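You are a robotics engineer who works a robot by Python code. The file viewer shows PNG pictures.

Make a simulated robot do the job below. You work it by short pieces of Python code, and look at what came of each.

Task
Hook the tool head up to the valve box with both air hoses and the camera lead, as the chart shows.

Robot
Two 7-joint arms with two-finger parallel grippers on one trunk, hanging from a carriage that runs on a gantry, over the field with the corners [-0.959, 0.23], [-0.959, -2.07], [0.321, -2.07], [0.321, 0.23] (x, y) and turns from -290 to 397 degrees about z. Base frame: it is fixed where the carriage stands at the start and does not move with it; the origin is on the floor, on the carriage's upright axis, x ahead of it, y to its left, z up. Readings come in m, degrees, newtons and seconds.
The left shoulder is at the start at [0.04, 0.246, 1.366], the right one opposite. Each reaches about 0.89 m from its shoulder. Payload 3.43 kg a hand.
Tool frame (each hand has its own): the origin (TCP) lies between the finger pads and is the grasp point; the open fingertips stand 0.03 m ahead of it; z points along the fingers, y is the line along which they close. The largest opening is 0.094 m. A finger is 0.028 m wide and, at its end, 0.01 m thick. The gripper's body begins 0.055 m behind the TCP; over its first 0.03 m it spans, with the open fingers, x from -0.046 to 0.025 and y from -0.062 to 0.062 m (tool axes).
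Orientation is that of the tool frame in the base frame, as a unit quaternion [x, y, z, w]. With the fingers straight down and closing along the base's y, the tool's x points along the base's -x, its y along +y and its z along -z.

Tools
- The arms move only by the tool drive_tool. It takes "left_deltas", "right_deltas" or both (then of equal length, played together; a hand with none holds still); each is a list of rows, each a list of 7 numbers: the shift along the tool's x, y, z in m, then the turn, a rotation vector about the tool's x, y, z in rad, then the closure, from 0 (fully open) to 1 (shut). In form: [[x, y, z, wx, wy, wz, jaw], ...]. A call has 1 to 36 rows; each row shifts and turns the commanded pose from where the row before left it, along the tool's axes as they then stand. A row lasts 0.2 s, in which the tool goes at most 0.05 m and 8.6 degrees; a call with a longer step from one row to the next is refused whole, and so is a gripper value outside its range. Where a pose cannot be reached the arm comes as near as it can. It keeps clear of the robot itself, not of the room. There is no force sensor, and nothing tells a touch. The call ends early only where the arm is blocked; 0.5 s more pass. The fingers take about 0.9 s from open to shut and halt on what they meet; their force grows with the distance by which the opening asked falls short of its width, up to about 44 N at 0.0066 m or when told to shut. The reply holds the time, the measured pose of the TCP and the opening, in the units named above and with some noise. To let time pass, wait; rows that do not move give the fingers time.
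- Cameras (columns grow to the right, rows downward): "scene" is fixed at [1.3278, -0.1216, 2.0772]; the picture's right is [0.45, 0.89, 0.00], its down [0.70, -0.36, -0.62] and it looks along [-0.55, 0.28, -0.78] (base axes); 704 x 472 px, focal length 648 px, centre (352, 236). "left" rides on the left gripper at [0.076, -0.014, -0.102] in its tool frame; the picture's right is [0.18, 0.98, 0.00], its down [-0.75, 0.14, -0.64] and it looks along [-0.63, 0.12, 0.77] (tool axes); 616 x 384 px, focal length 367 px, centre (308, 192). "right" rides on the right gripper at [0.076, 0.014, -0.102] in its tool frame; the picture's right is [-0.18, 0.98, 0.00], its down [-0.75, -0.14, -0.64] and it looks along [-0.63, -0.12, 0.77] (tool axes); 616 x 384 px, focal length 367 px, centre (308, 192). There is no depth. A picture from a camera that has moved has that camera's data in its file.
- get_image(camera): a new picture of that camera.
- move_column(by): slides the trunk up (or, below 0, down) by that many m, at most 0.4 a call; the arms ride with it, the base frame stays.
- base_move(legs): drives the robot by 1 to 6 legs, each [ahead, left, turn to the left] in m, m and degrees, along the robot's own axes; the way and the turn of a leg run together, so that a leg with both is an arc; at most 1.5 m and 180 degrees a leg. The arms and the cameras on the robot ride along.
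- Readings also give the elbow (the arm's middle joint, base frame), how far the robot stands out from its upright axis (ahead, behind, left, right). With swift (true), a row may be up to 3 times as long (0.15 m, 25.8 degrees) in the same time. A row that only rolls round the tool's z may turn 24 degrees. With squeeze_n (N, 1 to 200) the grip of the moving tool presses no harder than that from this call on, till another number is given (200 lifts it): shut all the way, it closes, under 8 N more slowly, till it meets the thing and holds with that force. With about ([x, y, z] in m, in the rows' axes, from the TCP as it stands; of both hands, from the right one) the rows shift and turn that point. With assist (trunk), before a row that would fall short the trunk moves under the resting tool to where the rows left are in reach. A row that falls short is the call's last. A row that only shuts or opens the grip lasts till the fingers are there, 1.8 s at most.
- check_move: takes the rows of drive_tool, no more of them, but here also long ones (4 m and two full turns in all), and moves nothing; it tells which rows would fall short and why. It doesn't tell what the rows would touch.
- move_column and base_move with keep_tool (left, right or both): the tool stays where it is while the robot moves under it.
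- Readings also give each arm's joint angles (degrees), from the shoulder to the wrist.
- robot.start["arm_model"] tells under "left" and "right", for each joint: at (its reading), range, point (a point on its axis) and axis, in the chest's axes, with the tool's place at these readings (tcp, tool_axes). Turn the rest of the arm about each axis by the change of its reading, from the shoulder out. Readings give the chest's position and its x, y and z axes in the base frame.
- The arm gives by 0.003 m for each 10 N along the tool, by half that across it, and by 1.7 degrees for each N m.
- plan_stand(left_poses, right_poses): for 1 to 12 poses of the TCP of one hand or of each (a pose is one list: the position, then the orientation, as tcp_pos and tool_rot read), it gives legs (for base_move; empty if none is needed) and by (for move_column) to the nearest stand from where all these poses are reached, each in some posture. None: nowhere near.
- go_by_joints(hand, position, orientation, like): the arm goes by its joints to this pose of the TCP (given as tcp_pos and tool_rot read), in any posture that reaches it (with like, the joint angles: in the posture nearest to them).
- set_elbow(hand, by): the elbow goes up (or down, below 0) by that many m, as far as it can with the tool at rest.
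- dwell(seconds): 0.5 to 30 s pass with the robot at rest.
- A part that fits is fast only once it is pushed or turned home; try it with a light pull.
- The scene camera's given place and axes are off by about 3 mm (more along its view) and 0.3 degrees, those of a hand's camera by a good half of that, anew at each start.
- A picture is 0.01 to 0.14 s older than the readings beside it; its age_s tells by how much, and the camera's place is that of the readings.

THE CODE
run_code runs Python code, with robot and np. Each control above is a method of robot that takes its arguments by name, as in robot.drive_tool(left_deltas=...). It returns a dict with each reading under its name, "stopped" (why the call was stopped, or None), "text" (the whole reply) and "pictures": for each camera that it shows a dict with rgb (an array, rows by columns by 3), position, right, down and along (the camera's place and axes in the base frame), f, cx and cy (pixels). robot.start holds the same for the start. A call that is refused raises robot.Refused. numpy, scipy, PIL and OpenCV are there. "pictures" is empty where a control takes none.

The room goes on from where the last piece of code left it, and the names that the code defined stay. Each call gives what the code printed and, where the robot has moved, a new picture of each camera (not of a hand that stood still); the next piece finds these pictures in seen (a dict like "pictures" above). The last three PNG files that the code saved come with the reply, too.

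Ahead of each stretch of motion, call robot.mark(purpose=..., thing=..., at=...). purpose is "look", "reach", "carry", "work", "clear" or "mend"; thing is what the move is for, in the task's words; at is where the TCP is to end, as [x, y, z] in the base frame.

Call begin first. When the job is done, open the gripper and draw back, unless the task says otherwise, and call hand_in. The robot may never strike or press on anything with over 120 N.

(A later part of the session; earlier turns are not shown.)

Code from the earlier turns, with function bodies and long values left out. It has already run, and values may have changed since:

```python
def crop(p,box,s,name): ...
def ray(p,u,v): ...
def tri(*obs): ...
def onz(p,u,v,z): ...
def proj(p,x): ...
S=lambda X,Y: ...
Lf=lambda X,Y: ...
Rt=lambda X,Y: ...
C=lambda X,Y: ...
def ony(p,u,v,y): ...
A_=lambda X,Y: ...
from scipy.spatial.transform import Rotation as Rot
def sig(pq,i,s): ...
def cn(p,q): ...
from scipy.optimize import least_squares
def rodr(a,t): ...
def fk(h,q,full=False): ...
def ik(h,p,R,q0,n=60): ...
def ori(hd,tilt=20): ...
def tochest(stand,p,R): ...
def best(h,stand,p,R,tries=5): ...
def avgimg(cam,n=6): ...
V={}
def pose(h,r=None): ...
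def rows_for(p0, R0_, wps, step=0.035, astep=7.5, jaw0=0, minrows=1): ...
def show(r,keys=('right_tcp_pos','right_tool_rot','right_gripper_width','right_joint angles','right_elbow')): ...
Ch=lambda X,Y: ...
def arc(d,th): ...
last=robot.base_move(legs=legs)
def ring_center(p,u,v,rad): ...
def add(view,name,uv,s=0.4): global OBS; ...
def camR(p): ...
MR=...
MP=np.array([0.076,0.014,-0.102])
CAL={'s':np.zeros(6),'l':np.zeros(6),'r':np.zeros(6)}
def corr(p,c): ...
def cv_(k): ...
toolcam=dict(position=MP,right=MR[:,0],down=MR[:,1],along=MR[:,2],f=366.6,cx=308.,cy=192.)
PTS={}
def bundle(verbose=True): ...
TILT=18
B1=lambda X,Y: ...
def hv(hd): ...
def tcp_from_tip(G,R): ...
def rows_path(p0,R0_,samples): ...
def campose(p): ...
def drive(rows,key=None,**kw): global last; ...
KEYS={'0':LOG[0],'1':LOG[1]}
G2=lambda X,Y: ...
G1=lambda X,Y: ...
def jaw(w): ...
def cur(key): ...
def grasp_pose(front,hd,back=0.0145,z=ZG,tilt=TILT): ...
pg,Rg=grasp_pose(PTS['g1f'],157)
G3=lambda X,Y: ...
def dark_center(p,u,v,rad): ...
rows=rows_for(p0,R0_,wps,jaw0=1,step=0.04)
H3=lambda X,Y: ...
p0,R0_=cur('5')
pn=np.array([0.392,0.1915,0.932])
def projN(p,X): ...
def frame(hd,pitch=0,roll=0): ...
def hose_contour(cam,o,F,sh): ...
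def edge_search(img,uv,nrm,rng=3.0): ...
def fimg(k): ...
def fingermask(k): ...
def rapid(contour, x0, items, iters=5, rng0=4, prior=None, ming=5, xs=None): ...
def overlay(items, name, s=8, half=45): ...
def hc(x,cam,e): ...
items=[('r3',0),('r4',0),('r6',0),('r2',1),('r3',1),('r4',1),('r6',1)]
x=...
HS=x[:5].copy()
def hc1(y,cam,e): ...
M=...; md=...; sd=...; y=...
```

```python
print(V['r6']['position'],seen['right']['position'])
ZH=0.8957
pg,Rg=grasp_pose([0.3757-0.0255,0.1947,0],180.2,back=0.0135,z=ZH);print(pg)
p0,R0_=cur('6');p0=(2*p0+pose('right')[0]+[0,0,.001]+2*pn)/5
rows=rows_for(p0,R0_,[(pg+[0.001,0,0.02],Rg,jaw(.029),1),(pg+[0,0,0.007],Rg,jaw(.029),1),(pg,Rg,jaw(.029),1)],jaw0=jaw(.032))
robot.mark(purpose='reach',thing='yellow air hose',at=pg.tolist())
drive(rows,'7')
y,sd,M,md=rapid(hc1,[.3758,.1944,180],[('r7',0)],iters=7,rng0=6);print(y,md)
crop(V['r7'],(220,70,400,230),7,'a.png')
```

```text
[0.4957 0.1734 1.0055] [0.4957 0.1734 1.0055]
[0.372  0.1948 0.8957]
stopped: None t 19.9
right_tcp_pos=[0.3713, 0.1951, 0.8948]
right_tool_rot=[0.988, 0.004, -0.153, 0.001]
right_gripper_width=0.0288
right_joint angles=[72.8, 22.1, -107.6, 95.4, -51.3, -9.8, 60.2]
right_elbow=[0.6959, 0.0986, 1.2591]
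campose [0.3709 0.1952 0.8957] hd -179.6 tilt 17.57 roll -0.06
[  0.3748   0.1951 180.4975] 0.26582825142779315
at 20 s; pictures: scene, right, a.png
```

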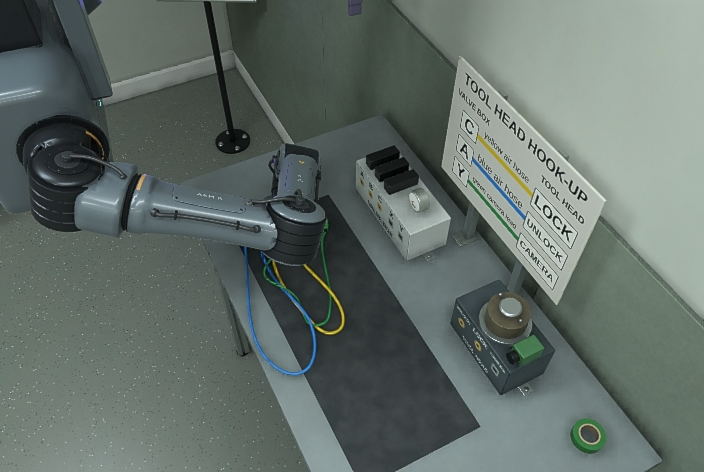

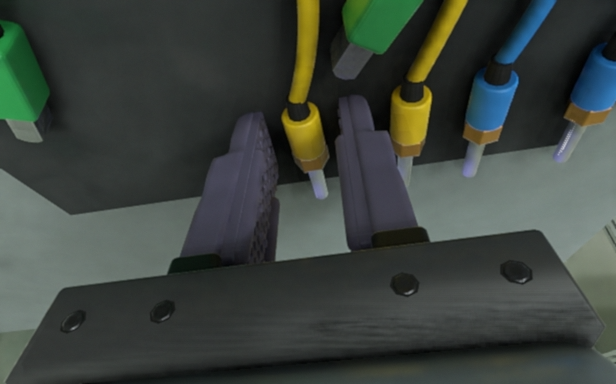

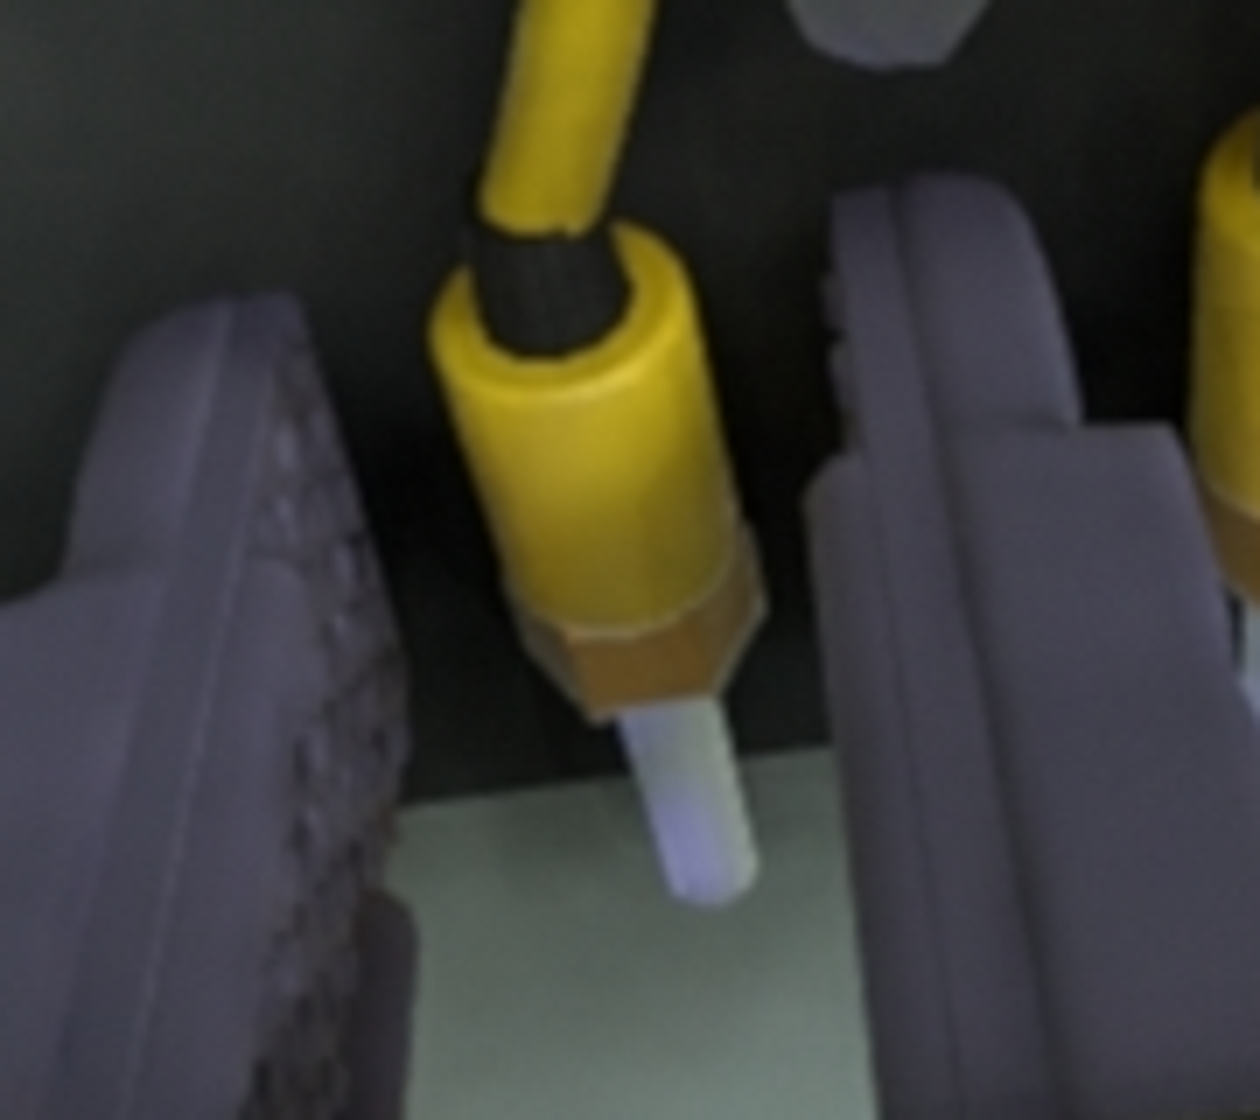

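```python
drive([[0,0,0,0,0,0,1]],'8')
crop(V['r8'],(220,70,400,230),7,'a.png')
```

```text
stopped: None t 20.6
right_tcp_pos=[0.3712, 0.1943, 0.8958]
right_tool_rot=[0.988, 0.004, -0.152, 0.001]
right_gripper_width=0.0134
right_joint angles=[72.8, 22.3, -107.6, 95.6, -51.3, -9.9, 60.2]
right_elbow=[0.699, 0.0972, 1.2634]
campose [0.3714 0.1951 0.8966] hd -179.65 tilt 17.61 roll 0.03
at 21 s; pictures: scene, right, a.png
```

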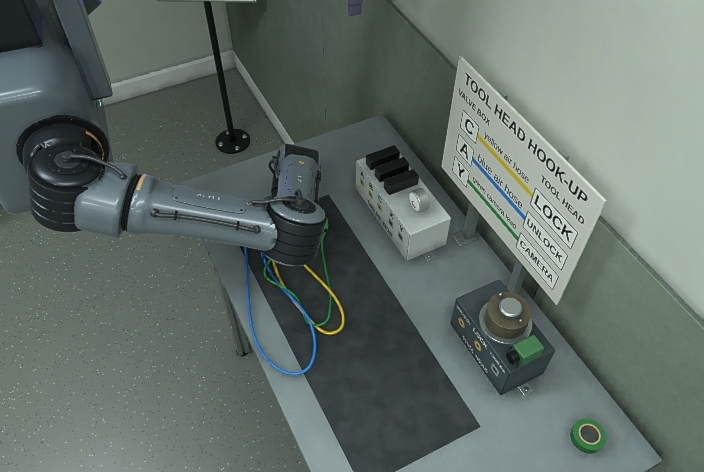

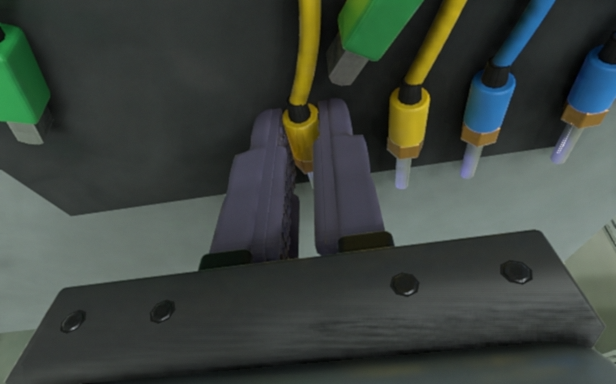

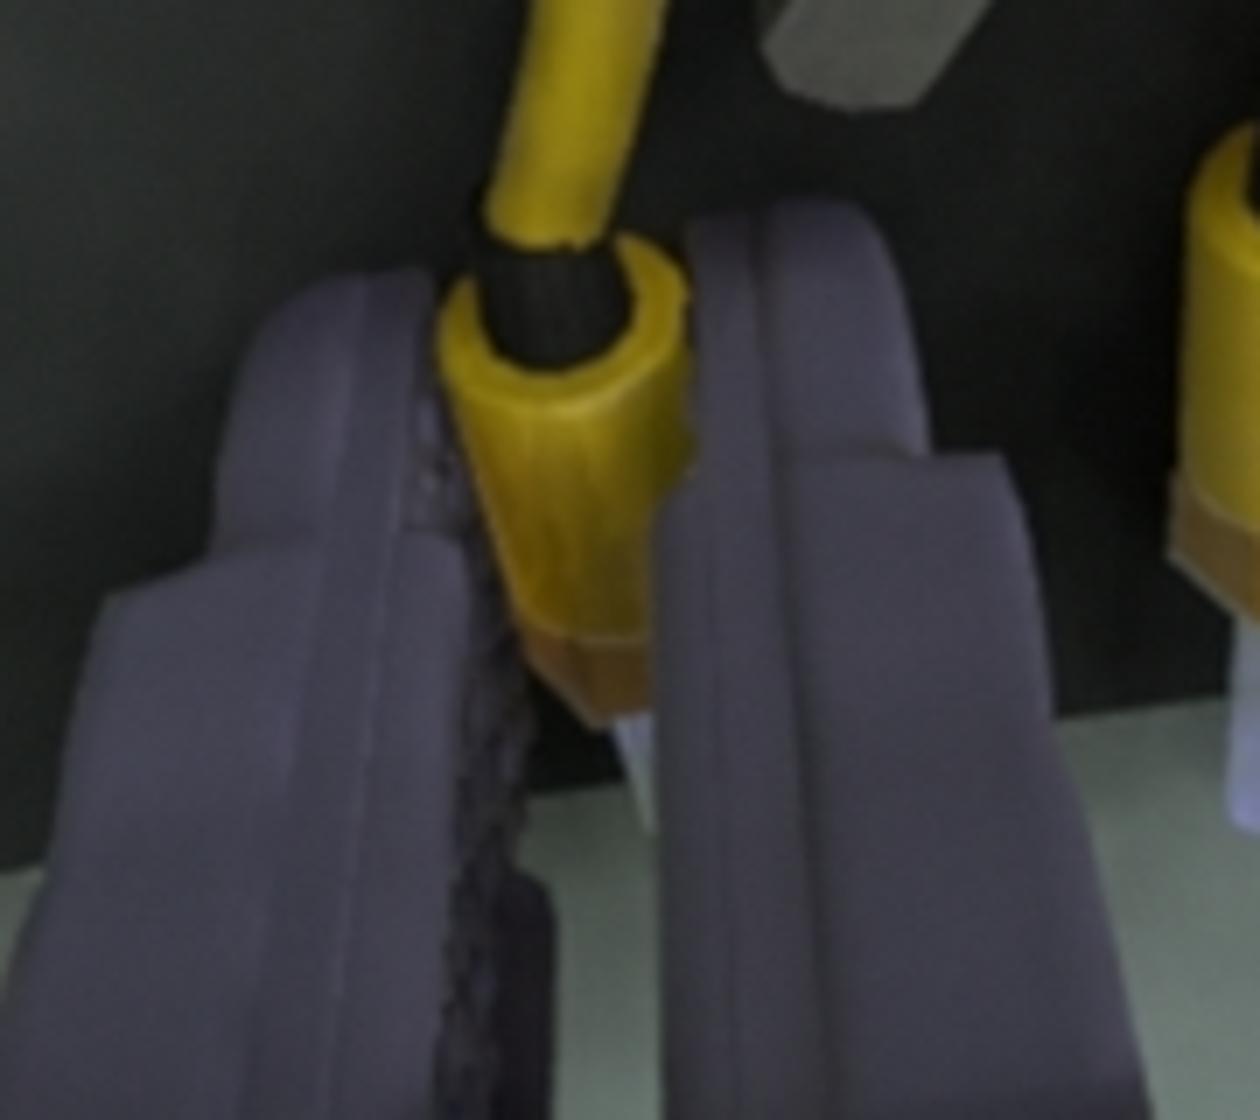

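```python
def hc2(y,cam,e):return hose_contour(cam,y[:3],frame(y[3],y[4]),HS)
for k in('r7','r8'):
    y,sd,M,md=rapid(hc2,[.375,.195,.8725,180.4,0],[(k,0)],iters=7,rng0=4,prior=lambda y:np.array([y[4]/.5,(y[2]-.8725)/.0007]));print(k,y,sd,md)
    p_,R_=cur(k[1:]);F=frame(y[3],y[4]);print(' rear',R_.T@(y[:3]-p_),'tip',R_.T@(y[:3]+HS[4]*F[:,0]-p_),'axis',R_.T@F[:,0])
    if k=='r7':ov=[(k,hc2(y,cv_(k),0)[0],M[0][2][M[0][4]])]
    else:ov.append((k,hc2(y,cv_(k),0)[0],M[0][2][M[0][4]]))
overlay(ov,'a.png',s=6,half=58)
def camat(p,R):
    Rc=R@MR;return corr(dict(position=np.array(p)+R@MP,right=Rc[:,0],down=Rc[:,1],along=Rc[:,2],f=366.6,cx=308.,cy=192.),CAL['r'])
for P in [(0.84,0.30,0.955),(0.84,0.32,0.95),(0.871,0.30,1.0),(0.871,0.3395,0.94),(0.80,0.29,0.98),(0.871,0.31,0.99)]:
    c=camat(P,ori(90,TILT));print(P,[proj(c,PTS[n]).round() for n in('UN','LOCK','CAM')])
```

```text
r7 [  0.3762   0.1951   0.8727 180.6297   0.9888] [0.0004 0.0001 0.0004 0.0845 0.2457] 0.15486561096971055
 rear [0.0121 0.0001 0.0203] tip [-0.0397  0.0003  0.0358] axis [-0.9584  0.004   0.2853]
r8 [  0.3753   0.1951   0.873  180.5255   0.3684] [0.0005 0.0001 0.0006 0.2523 0.6081] 0.4303517544127714
 rear [0.0108 0.     0.0213] tip [-0.0408  0.0002  0.0373] axis [-0.955   0.0031  0.2965]
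(0.84, 0.3, 0.955) [array([377., 210.]), array([285., 223.]), array([197., 234.])]
(0.84, 0.32, 0.95) [array([378., 201.]), array([277., 215.]), array([183., 228.])]
(0.871, 0.3, 1.0) [array([412., 147.]), array([326., 161.]), array([244., 173.])]
(0.871, 0.3395, 0.94) [array([441., 190.]), array([325., 206.]), array([217., 221.])]
(0.8, 0.29, 0.98) [array([315., 194.]), array([233., 206.]), array([156., 217.])]
(0.871, 0.31, 0.99) [array([416., 150.]), array([325., 164.]), array([239., 177.])]
at 21 s; pictures: a.png
```

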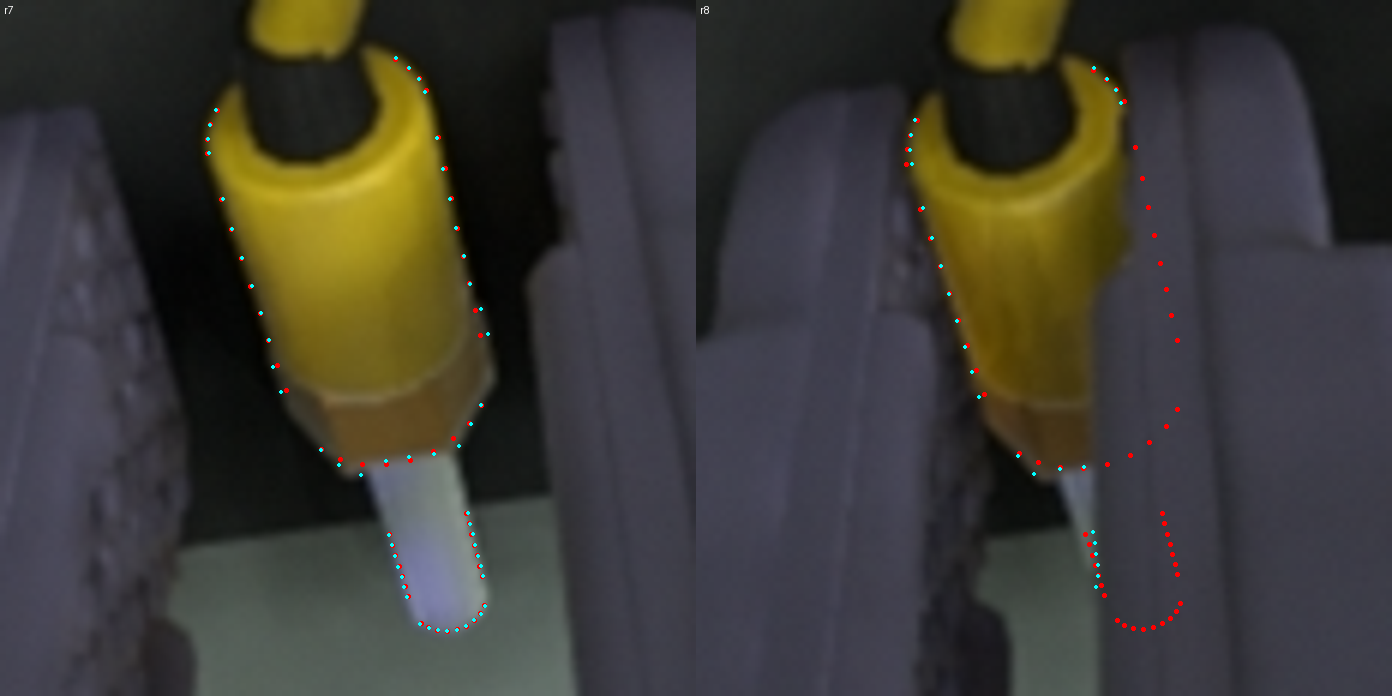

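```python
from scipy.interpolate import CubicSpline,PchipInterpolator
def spline_rows(p0,R0_,way,jaws,vmax=0.04,amax=7.0,tilt=TILT,ease=True):
    # way: list of (x,y,z,heading[,tilt]); starts from p0,R0_
    hd0=np.degrees(np.arctan2(-R0_[0,1],R0_[1,1]));hd0+=360*np.round((way[0][3]-hd0)/360);t0=np.degrees(np.arcsin(-R0_[2,0]))
    W=np.array([[*p0,hd0,t0]]+[list(w)+([tilt] if len(w)==4 else []) for w in way]);J=np.array(jaws,float)
    d=np.maximum(np.linalg.norm(np.diff(W[:,:3],axis=0),axis=1)/vmax,np.abs(np.diff(W[:,3]))/amax);d=np.maximum(d,.7);T=np.r_[0,np.cumsum(d)]
    f=PchipInterpolator(T,np.c_[W,J]);n=int(np.ceil(T[-1]*1.18))
    while True:
        s=np.arange(1,n+1)/n;s=s-0.35*np.sin(2*np.pi*s)/(2*np.pi) if ease else s
        Z=f(s*T[-1]);rows=rows_path(p0,R0_,[(z[:3],ori(z[3],z[4]),float(np.clip(z[5],0,1))) for z in Z]);a=np.array(rows)
        if np.linalg.norm(a[:,:3],axis=1).max()<0.049 and np.degrees(np.linalg.norm(a[:,3:6],axis=1)).max()<8.4:return rows
        n+=1
p0,R0_=cur('8')
way=[(0.373,0.200,0.925,180),(0.40,0.225,0.985,170),(0.50,0.255,1.035,143),(0.64,0.28,1.03,112),(0.735,0.30,0.995,95),(0.775,0.31,0.975,90)]
rows=spline_rows(p0,R0_,way,[1]*7);print(len(rows),robot.check_move(right_deltas=rows)['text'])
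robot.mark(purpose='carry',thing='yellow air hose to LOCK',at=list(way[-1][:3]))
drive(rows,'9')
crop(V['r9'],(0,60,420,300),3.3,'a.png');crop(V['s9'],(210,180,520,440),4,'b.png')
```

```text
18 every row is in reach
stopped: None t 24.8
right_tcp_pos=[0.7743, 0.3115, 0.9722]
right_tool_rot=[0.698, -0.698, -0.113, -0.108]
right_gripper_width=0.0002
right_joint angles=[78.6, 58.0, -98.8, 84.5, -53.6, -9.5, 106.6]
right_elbow=[0.8472, -0.0304, 1.3219]
campose [0.7738 0.31   0.972 ] hd 90.0 tilt 18.05 roll 0.27
at 25 s; pictures: scene, right, a.png, b.png
```

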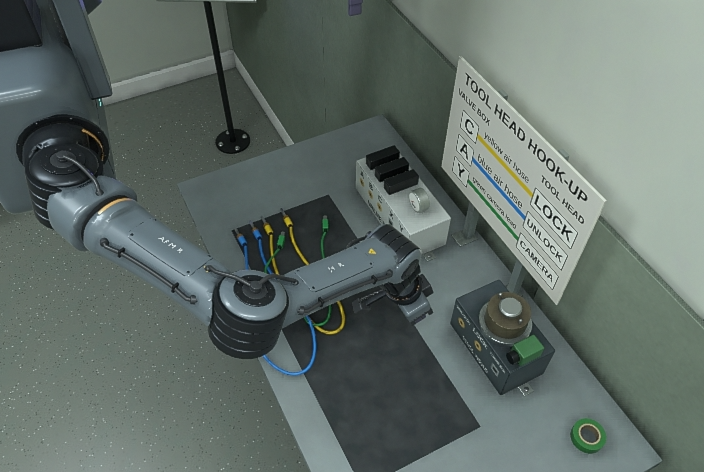

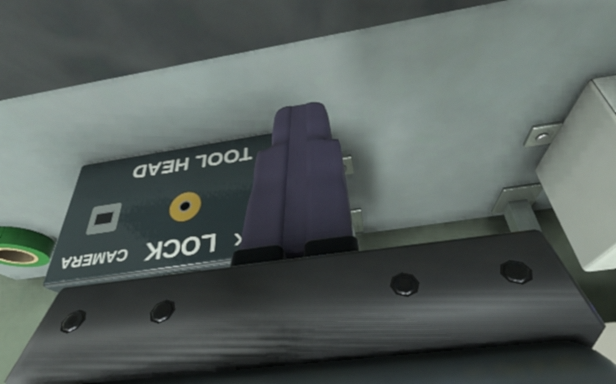

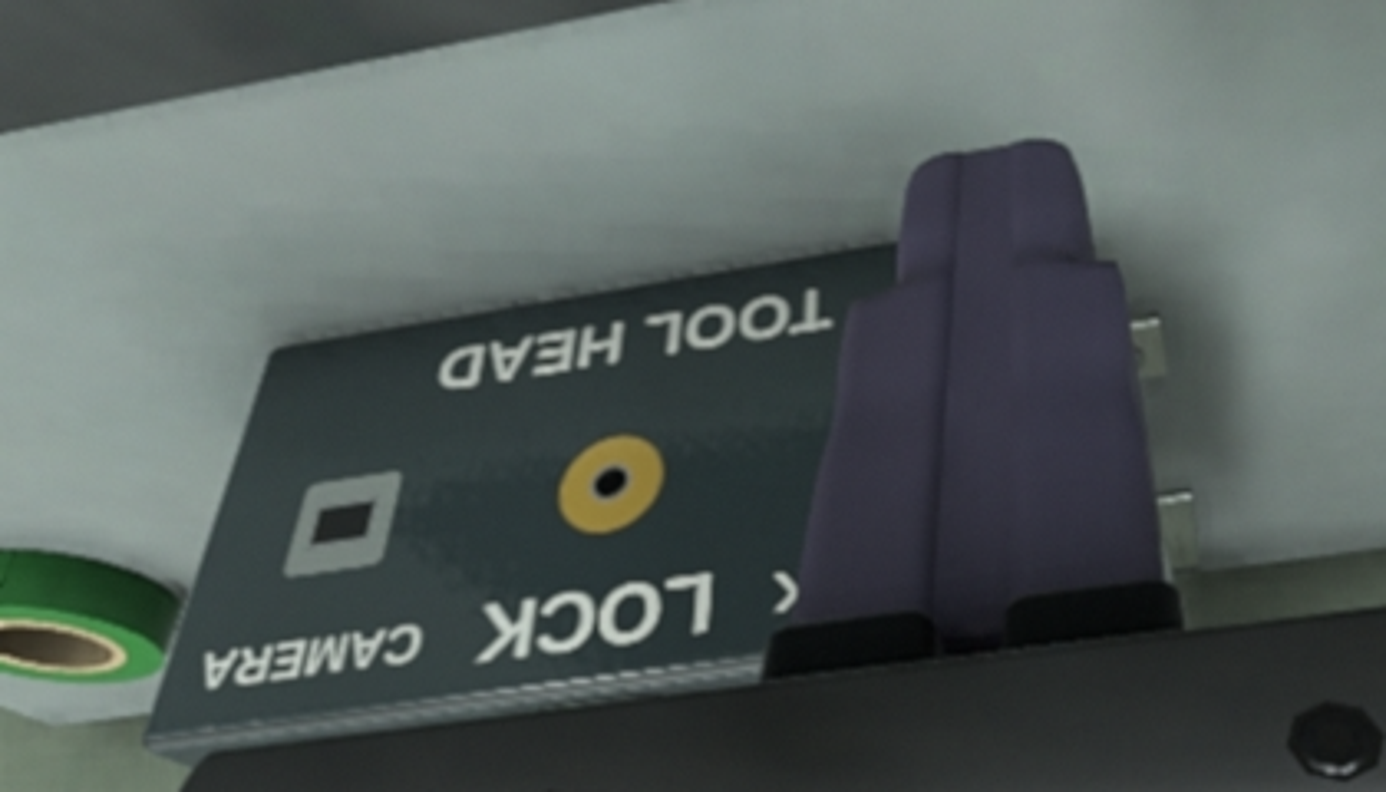

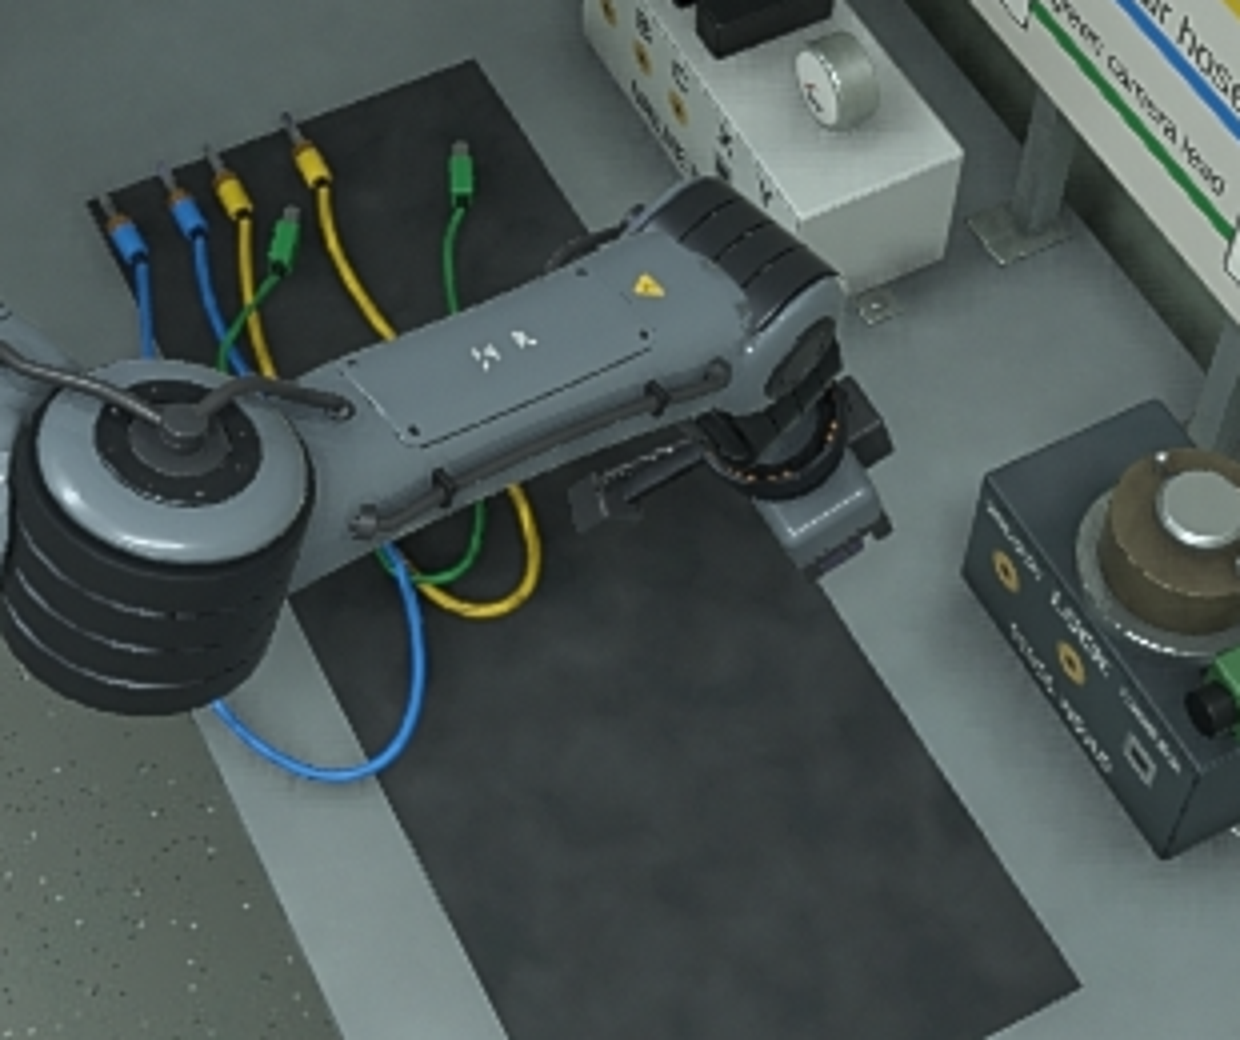

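```python
tc=corr(toolcam,CAL['r'])
def ftri(obs,sg):
    return tri(*[(dict(tc,position=tc['position']-np.array([0,sg*w/2,0])),*uv) for w,uv in obs])
print('L near',ftri([(.0938,(183,126)),(.0705,(209.5,121)),(.0317,(257.4,112)),(.0288,(261.7,111.7)),(.0134,(281.1,108.1))],-1))
print('L far',ftri([(.0938,(206.5,177.5)),(.0705,(231.4,174)),(.0317,(274,165)),(.0288,(278.3,165))],-1))
print('R near',ftri([(.0938,(425.5,83.5)),(.0705,(866/2.2,195/2.2)),(.0317,(180+814/5,40+287/5)),(.0288,(220+833/7,70+197/7)),(.0134,(220+690/7,70+222/7))],1))
print('R step outer',ftri([(.0938,(990/2,230/2)),(.0705,(1003/2.2,266/2.2)),(.0317,(180+1063/5,40+452/5)),(.0288,(220+1172/7,70+427/7)),(.0134,(220+1002/7,70+456/7)),(.0002,(1117/3.3,60+262/3.3))],1))
crop(V['r0'],(140,110,230,230),9,'a.png');crop(V['r9'],(60,170,230,250),8,'b.png');crop(V['s1'],(235,40,305,125),11,'c.png')
```

```text
L near (array([ 0.0132, -0.0006,  0.0265]), [0.0003257111617719323, 0.00029283435202230964, 0.00023203806287324245, 9.096540287434434e-05, 0.00015073550801569745])
L far (array([-0.0126, -0.0003,  0.0261]), [0.0003463760024766369, 0.0004923646940648883, 0.0005800821655158744, 0.00033090896939131417])
R near (array([0.0124, 0.0008, 0.0283]), [0.00010946607898430244, 7.642917903317691e-05, 0.00011782056914644917, 9.202801908581353e-05, 0.00013392518176849453])
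R step outer (array([ 0.0138,  0.0138, -0.0031]), [0.00035610672450464705, 0.0001114632508616338, 0.0003860557907655287, 0.0002953016180996444, 0.00042768521778324404, 0.0007494275297579561])
at 25 s; pictures: a.png, b.png, c.png
```

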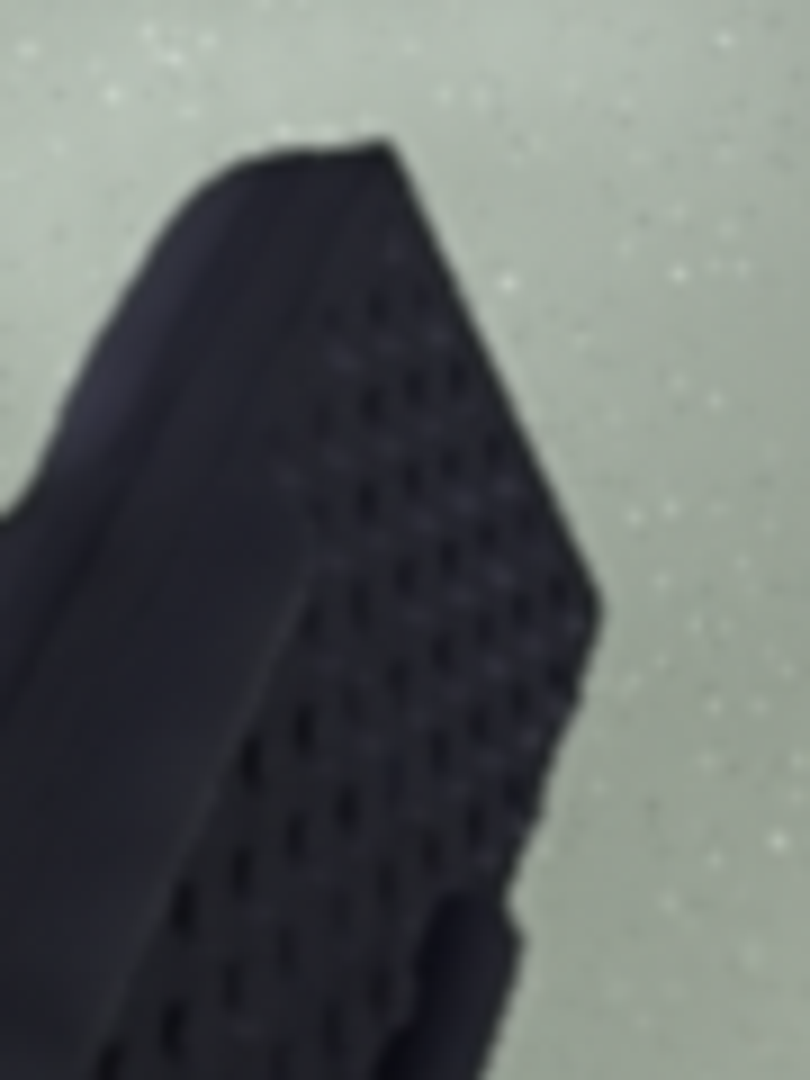

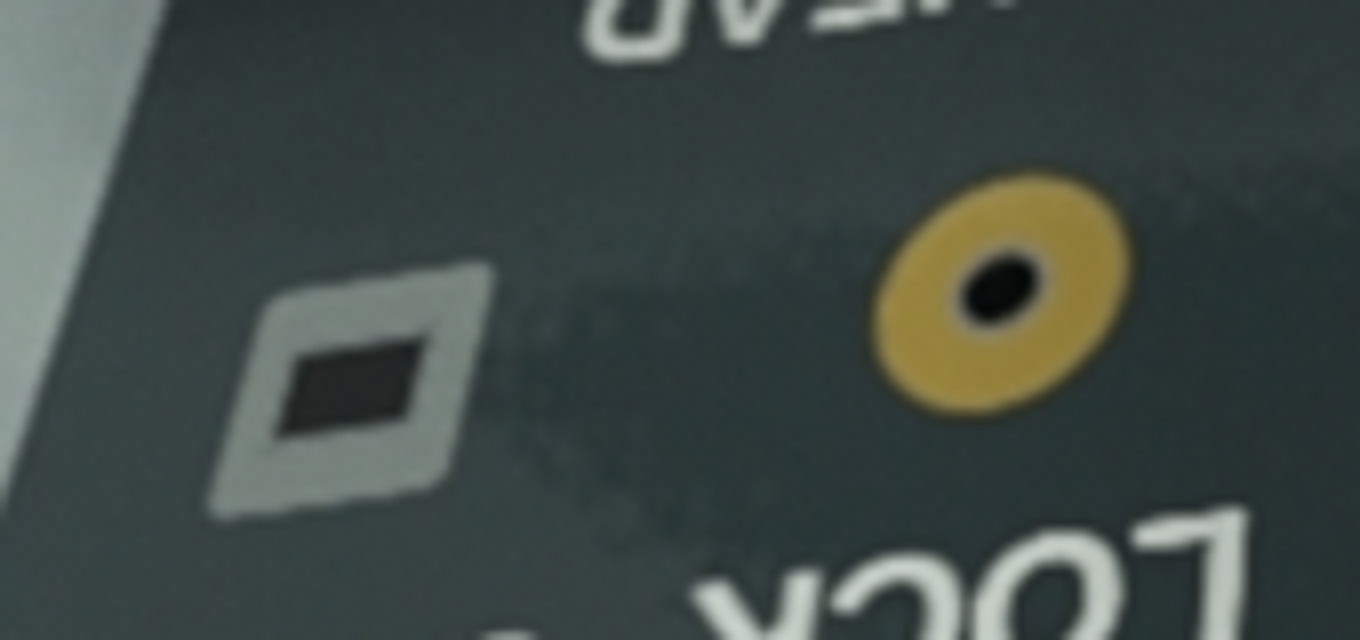

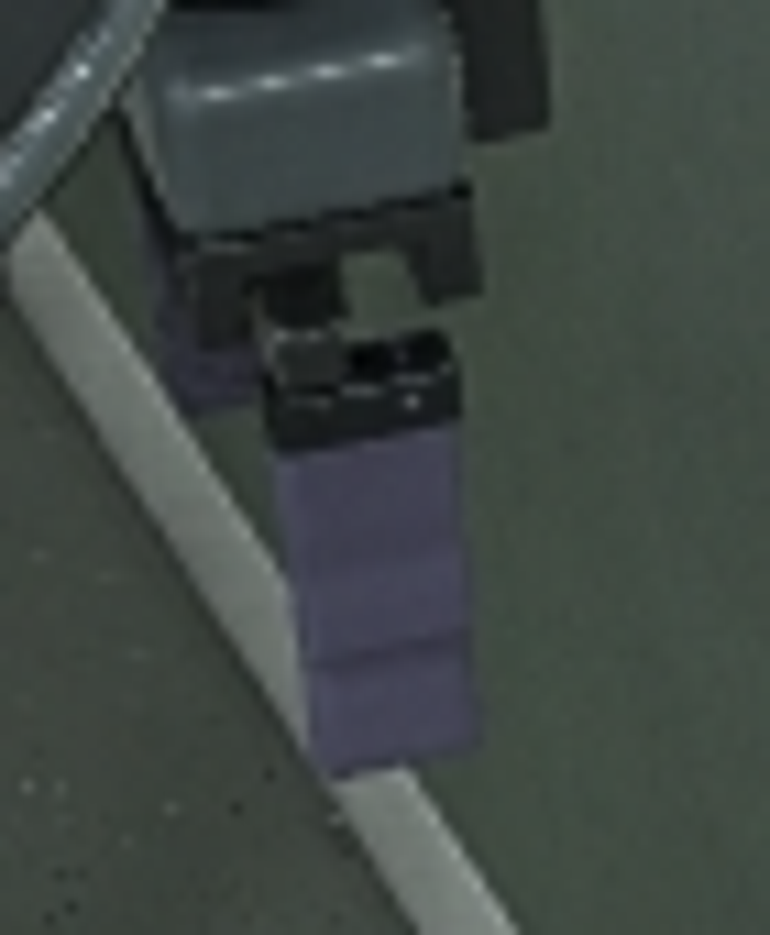

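```python
G9=lambda X,Y:(60+X/8,170+Y/8)
add('r9','LOCK',dark_center(V['r9'],*G9(1000,288),8),.25);add('r9','CAM',G9(351,389),.3);add('r9','hBR',(273/3.3,60+349/3.3),.6);add('r9','hTR',(144/3.3,60+741/3.3),.8)
add('r7','mFL',(69,213.3),.6)
bundle()
cs=cv_('s0')
def onx(p,u,v,x):
    o,d=ray(p,u,v);return o+d*(x-o[0])/d[0]
for q in [(657,438),(727,420),(652,378),(722,361)]:print('cube',onx(cs,q[0]/4,q[1]/4,0.3917+.046)-[0.3917,0.0017,1.2937])
for q in [(410,355),(413,392),(600,553),(820,508)]:pass
print('tips',onx(cs,607/4,578/4,0.3917+.013)-[0.3917,0.0017,1.2937],onx(cs,815/4,512/4,0.3917+.013)-[0.3917,0.0017,1.2937])
print('back top',tri((cs,*S(483,138)[1:]),(cv_('l0'),*Lf(733,515)[1:])))
for z in(0.99,0.995,1.0,1.005):
    P=np.array([onz(cs,*S(*q)[1:],z)[:2] for q in[(397,335),(430,265),(520,226),(640,255),(710,370),(670,455),(560,485),(450,440)]])
    s=least_squares(lambda c:np.linalg.norm(P-c[:2],axis=1)-c[2],[.87,.46,.04]);
    P2=np.array([onz(cv_('r1'),q[0]/8,170+q[1]/8,z)[:2] for q in[(310,760),(350,700),(440,685),(540,705),(345,845)]])
    print(z,s.x,(np.linalg.norm(P2-s.x[:2],axis=1)-s.x[2]).round(4))
crop(V['s0'],(120,50,220,150),10,'a.png')
```

```text
s [ 1.65 -0.88  2.41] [ 0.176  0.226 -0.151] sd [2.89 2.76 3.8 ] [0.105 0.11  0.122]
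l [-0.38 -0.36 -0.87] [ 0.011 -0.017 -0.012] sd [1.32 1.35 2.26] [0.127 0.124 0.152]
r [0.84 0.7  0.26] [0.207 0.124 0.023] sd [0.25 1.01 0.95] [0.044 0.05  0.057]
finger [0.0128 0.0265]
A [0.3663 0.4039 0.9175] [0.5 0.8 1.5]
B [0.411  0.4038 0.9172] [0.4 0.5 1.2]
C [0.4557 0.4038 0.9173] [0.4 0.6 1.2]
CAM [0.9307 0.405  0.9153] [1.  1.3 1.4]
LOCK [0.8708 0.4047 0.9154] [0.6 1.  1.3]
UN [0.8105 0.4044 0.9159] [0.7 1.  1.4]
X [0.5106 0.4036 0.917 ] [0.9 1.3 2.1]
Y [0.5555 0.4038 0.9167] [1.  1.3 2.1]
g1f [0.3877 0.249  0.881 ] [0.6 0.4 1.3]
g1r [0.4125 0.2382 0.8817] [0.6 0.4 1.3]
g1t [0.3744 0.2553 0.8779] [0.7 0.5 1.3]
g2f [0.403  0.2859 0.8798] [0.6 0.6 1.3]
g2r [0.4282 0.2743 0.8819] [0.5 0.6 1.3]
g2t [0.3903 0.2922 0.8771] [0.8 0.7 1.4]
hBL [0.7771 0.406  0.8641] [1.  1.3 2. ]
hBR [0.9635 0.4066 0.8619] [1.2 1.3 1.6]
hTL [0.778  0.4062 0.9585] [1.  1.3 1.8]
hTR [0.9639 0.4073 0.9578] [1.1 1.2 1.4]
mFL [0.3219 0.3337 0.8636] [0.8 0.6 1.3]
mFR [0.9999 0.333  0.8635] [1.4 1.3 1.4]
vBL [0.3336 0.4034 0.8665] [1.  1.7 3. ]
vBR [0.5889 0.4048 0.8656] [0.9 1.2 2. ]
vTL [0.3315 0.4066 0.9599] [0.9 1.6 2.5]
vTR [0.5898 0.4065 0.9579] [1.  1.2 1.9]
rms 0.5448600385879097 []
fing [ 0.6286 -0.2232  0.1967 -1.0815 -0.6553  0.5851 -0.1934  2.3335]
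cube [ 0.046  -0.0158  0.0672]
cube [0.046  0.0141 0.0656]
cube [ 0.046  -0.0111  0.097 ]
cube [0.046  0.0181 0.0952]
tips [ 0.013  -0.05   -0.0256] [ 0.013   0.0475 -0.0257]
back top (array([0.7765, 0.5131, 0.9574]), [0.00013915370118569204, 0.00013915370118577978])
0.99 [0.8622 0.4699 0.0432] [ 0.0272  0.0137 -0.0021 -0.0194  0.038 ]
0.995 [0.8643 0.4671 0.043 ] [ 0.0191  0.0082 -0.0047 -0.0186  0.0285]
1.0 [0.8665 0.4644 0.0428] [ 0.0114  0.0038 -0.0054 -0.0149  0.0191]
1.005 [0.8686 0.4617 0.0426] [ 0.0044  0.0008 -0.0038 -0.0092  0.0097]
at 25 s; pictures: a.png
```

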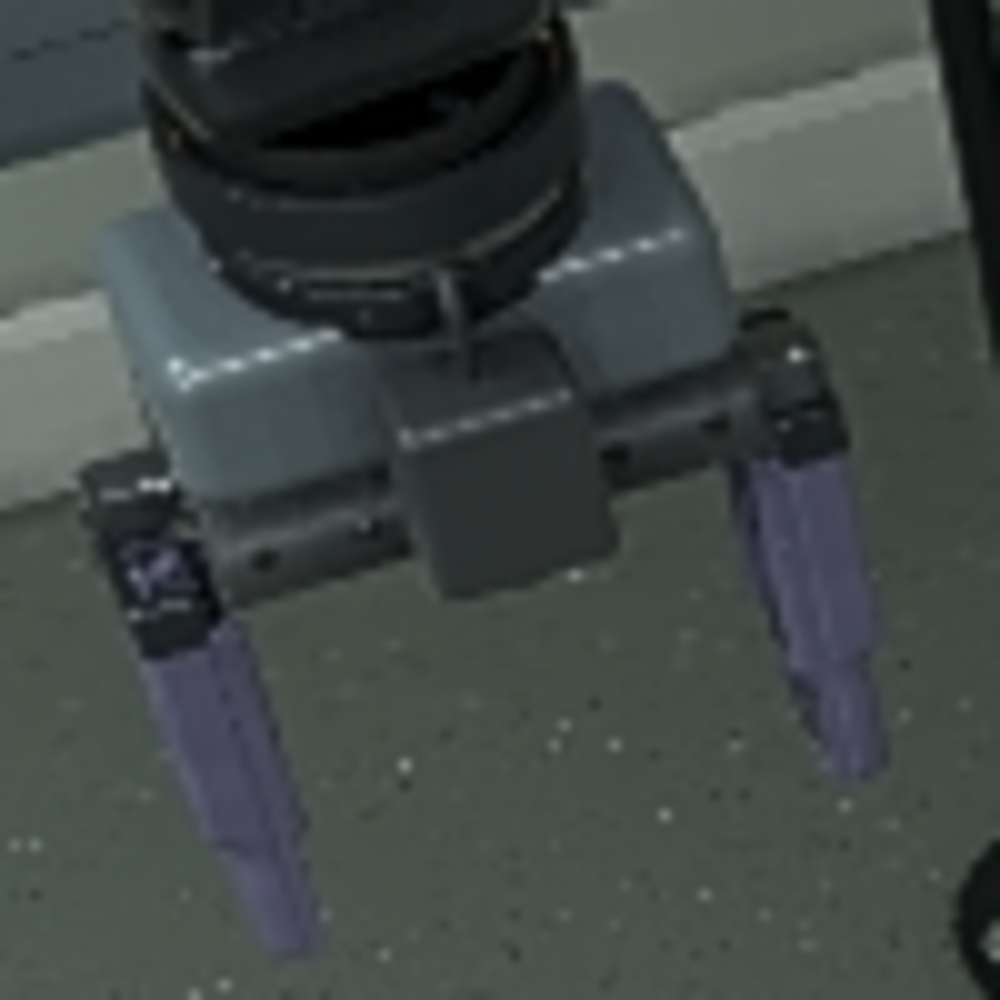

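```python
cs=cv_('s9')
Pr,Pt=[onz(cs,210+X/4,180+Y/4,0.8727) for X,Y in((319,180),(286,115))];d=Pt-Pr;print(Pr,Pt,np.degrees(np.arctan2(d[1],d[0])))
print('ref y1',[onz(cs,210+X/4,180+Y/4,0.8727) for X,Y in((241,210),(209,147))])
TILT=8
p0,R0_=cur('9')
way=[(0.66,0.275,0.99,115,14),(0.50,0.225,0.975,158,10),(0.41,0.207,0.945,178,8),(0.388,0.205,0.930,180,8)]
rows=spline_rows(p0,R0_,way,[1,.85,.7,jaw(.034),jaw(.034)]);print(len(rows),robot.check_move(right_deltas=rows)['text'])
robot.mark(purpose='mend',thing='yellow air hose (slipped out; grip anew)',at=list(way[-1][:3]))
drive(rows,'10')
crop(V['r10'],(180,0,460,240),4.5,'a.png')
```

```text
[0.3754 0.2036 0.8727] [0.3188 0.2063 0.8727] 177.32249912493003
ref y1 [array([0.3758, 0.1529, 0.8727]), array([0.3215, 0.1544, 0.8727])]
16 every row is in reach
stopped: None t 28.8
right_tcp_pos=[0.3889, 0.2053, 0.9293]
right_tool_rot=[0.998, 0.0, -0.068, 0.001]
right_gripper_width=0.0336
right_joint angles=[78.8, 18.8, -106.9, 96.6, -63.4, -10.0, 68.2]
right_elbow=[0.6764, 0.1166, 1.291]
campose [0.391  0.2049 0.9306] hd -179.95 tilt 7.86 roll 0.08
at 29 s; pictures: scene, right, a.png
```

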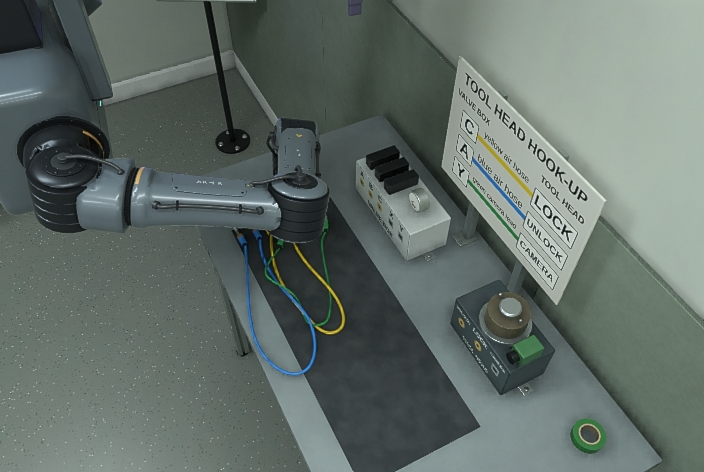

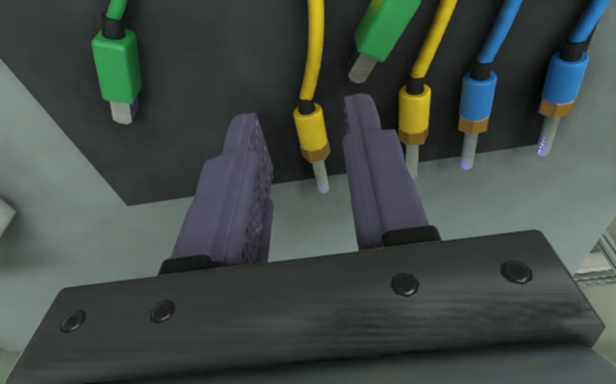

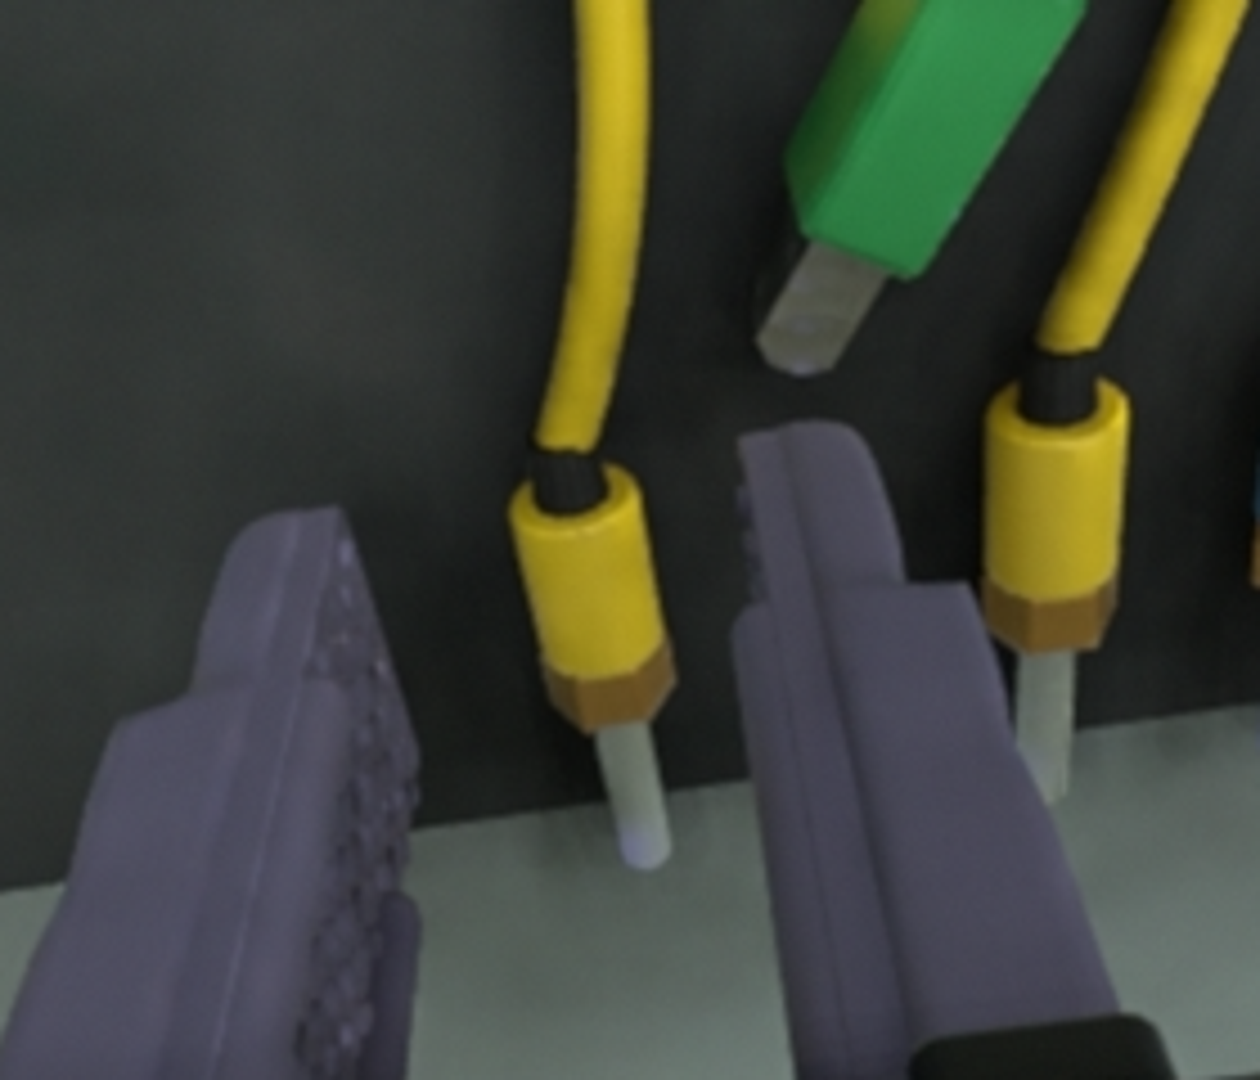

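```python
def hc1(y,cam,e):return hose_contour(cam,np.r_[y[:2],0.8727],frame(y[2],0),HS)
for y0 in([.377,.203,177],[.377,.154,180],[.378,.125,182],[.380,.087,184]):
    y,sd,M,md=rapid(hc1,y0,[('r10',0)],iters=8,rng0=6);print(y,md)
    if y0[1]>.2:Y2=y
# green plug: origin at centre of the body's rear face. shape = a(half width),b(half height),L,c,d,Lt
def box_edges(cam,o,F,s0,s1,a,b,sil_only=True,n=6,skip_rear=False):
    c=F.T@(cam['position']-o);lo=np.array([s0,-a,-b]);hi=np.array([s1,a,b]);P=[];T=[]
    vis={(i,sg):(c[i]>hi[i] if sg>0 else c[i]<lo[i]) for i in range(3) for sg in(1,-1)}
    out=[]
    for i in range(3):
        j,k=[m for m in range(3) if m!=i]
        for sj in(1,-1):
            for sk in(1,-1):
                nv=int(vis[j,sj])+int(vis[k,sk])
                for t in np.linspace(.15,.85,n):
                    p=np.zeros(3);p[i]=lo[i]+t*(hi[i]-lo[i]);p[j]=hi[j] if sj>0 else lo[j];p[k]=hi[k] if sk>0 else lo[k]
                    out.append((p,np.eye(3)[i],nv==1))
    return out
def green_contour(cam,o,F,sh):
    a,b,L,c_,d,Lt=sh;E=box_edges(cam,o,F,0,L,a,b);c=F.T@(cam['position']-o);P=[];T=[];ok=[]
    for p,t,v in E:
        if p[0]==0 and p[2]==-b and abs(p[1])<a*.99:v=False
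        P.append(p);T.append(t);ok.append(v)
    for p,t,v in box_edges(cam,o,F,L,Lt,c_,d,n=4):
        if p[0]==L:v=False
        q=p+(c-p)*(L-p[0])/(c[0]-p[0])
        if abs(q[1])<a+.001 and abs(q[2])<b+.001:v=False
        if p[0]==Lt and abs(p[1])>c_*.6:v=False
        P.append(p);T.append(t);ok.append(v)
    return o+np.array(P)@F.T,np.array(T)@F.T,np.array(ok)
import inspect
def rapid(contour,x0,items,iters=5,rng0=4,prior=None,ming=5,xs=None):
    x=np.array(x0,float);ims={k:fimg(k) for k,_ in items};mk={k:fingermask(k) for k,_ in items};cams={k:cv_(k) for k,_ in items}
    for it in range(iters):
        M=[]
        for k,e in items:
            P,T,tag=contour(x,cams[k],e);uv=projN(cams[k],P);t=projN(cams[k],P+1e-4*T)-uv;t/=np.linalg.norm(t,axis=1)[:,None];n=np.stack([t[:,1],-t[:,0]],1)
            d,g=edge_search(ims[k],uv,n,max(1.5,rng0*0.65**it));q=uv+d[:,None]*n
            ok=(uv[:,0]>2)&(uv[:,0]<613)&(uv[:,1]>2)&(uv[:,1]<381)&(g>ming);iu=np.clip(uv.astype(int),0,[615,383]);ok&=~mk[k][iu[:,1],iu[:,0]]
            if tag.dtype==bool:ok&=tag
            M.append((k,e,q,n,ok,tag))
        def f(x):
            r=[((projN(cams[k],contour(x,cams[k],e)[0])-q)*n).sum(1)[ok]/0.3 for k,e,q,n,ok,_ in M]
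            if prior:r.append(prior(x))
            return np.concatenate(r)
        s=least_squares(f,x,loss='cauchy',f_scale=1.5,x_scale='jac',max_nfev=15);x=s.x
    sd=np.sqrt(np.abs(np.diag(np.linalg.pinv(s.jac.T@s.jac))))
    return x,sd,M,np.median(np.abs(s.fun))*.3
gi=[('r2',0),('r3',1),('r2',2),('r6',3),('r10',4),('r4',5),('r5',6)]
def gc(x,cam,e):
    y=x[6+3*e:9+3*e];return green_contour(cam,np.r_[y[:2],0.8657+x[1]],frame(y[2]),x[:6])
x0=np.r_[.0068,.0072,.027,.0045,.003,.041,[.4125,.2382,157]*2,[.4282,.2745,156.5]*5]
x,sd,M,md=rapid(gc,x0,gi,iters=6,rng0=5,prior=lambda x:np.array([(x[4]-.003)/.0005]));print(x,sd,md)
overlay([(k,gc(x,cv_(k),e)[0][tag],q[ok]) for k,e,q,n,ok,tag in M[:6]],'a.png',s=4,half=58)
```

```text
[  0.3742   0.2054 179.5814] 0.22144825970805077
[  0.3756   0.1543 179.9953] 0.20277251782331326
[  0.3768   0.1251 181.4477] 0.19547927911510807
[  0.379    0.0874 184.0352] 0.29131089165704016
[  0.0068   0.0072   0.027    0.0045   0.003    0.041    0.4125   0.2382 157.       0.4125   0.2382 157.       0.4282   0.2745 156.5      0.4282   0.2745
 156.5      0.4282   0.2745 156.5      0.4282   0.2745 156.5      0.4282   0.2745 156.5   ] [0.0009 0.0023 0.0013 0.0006 0.0005 0.     0.0036 0.0011 1.8829 0.0002 0.0004 3.4682 0.0032 0.0021 0.7288 0.0023 0.0041 4.2436 0.0005 0.0011 0.4656 0.0039
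 0.0042 1.5814 0.0006 0.0013 3.164 ] 1.0000000000000078
at 29 s; pictures: a.png
```

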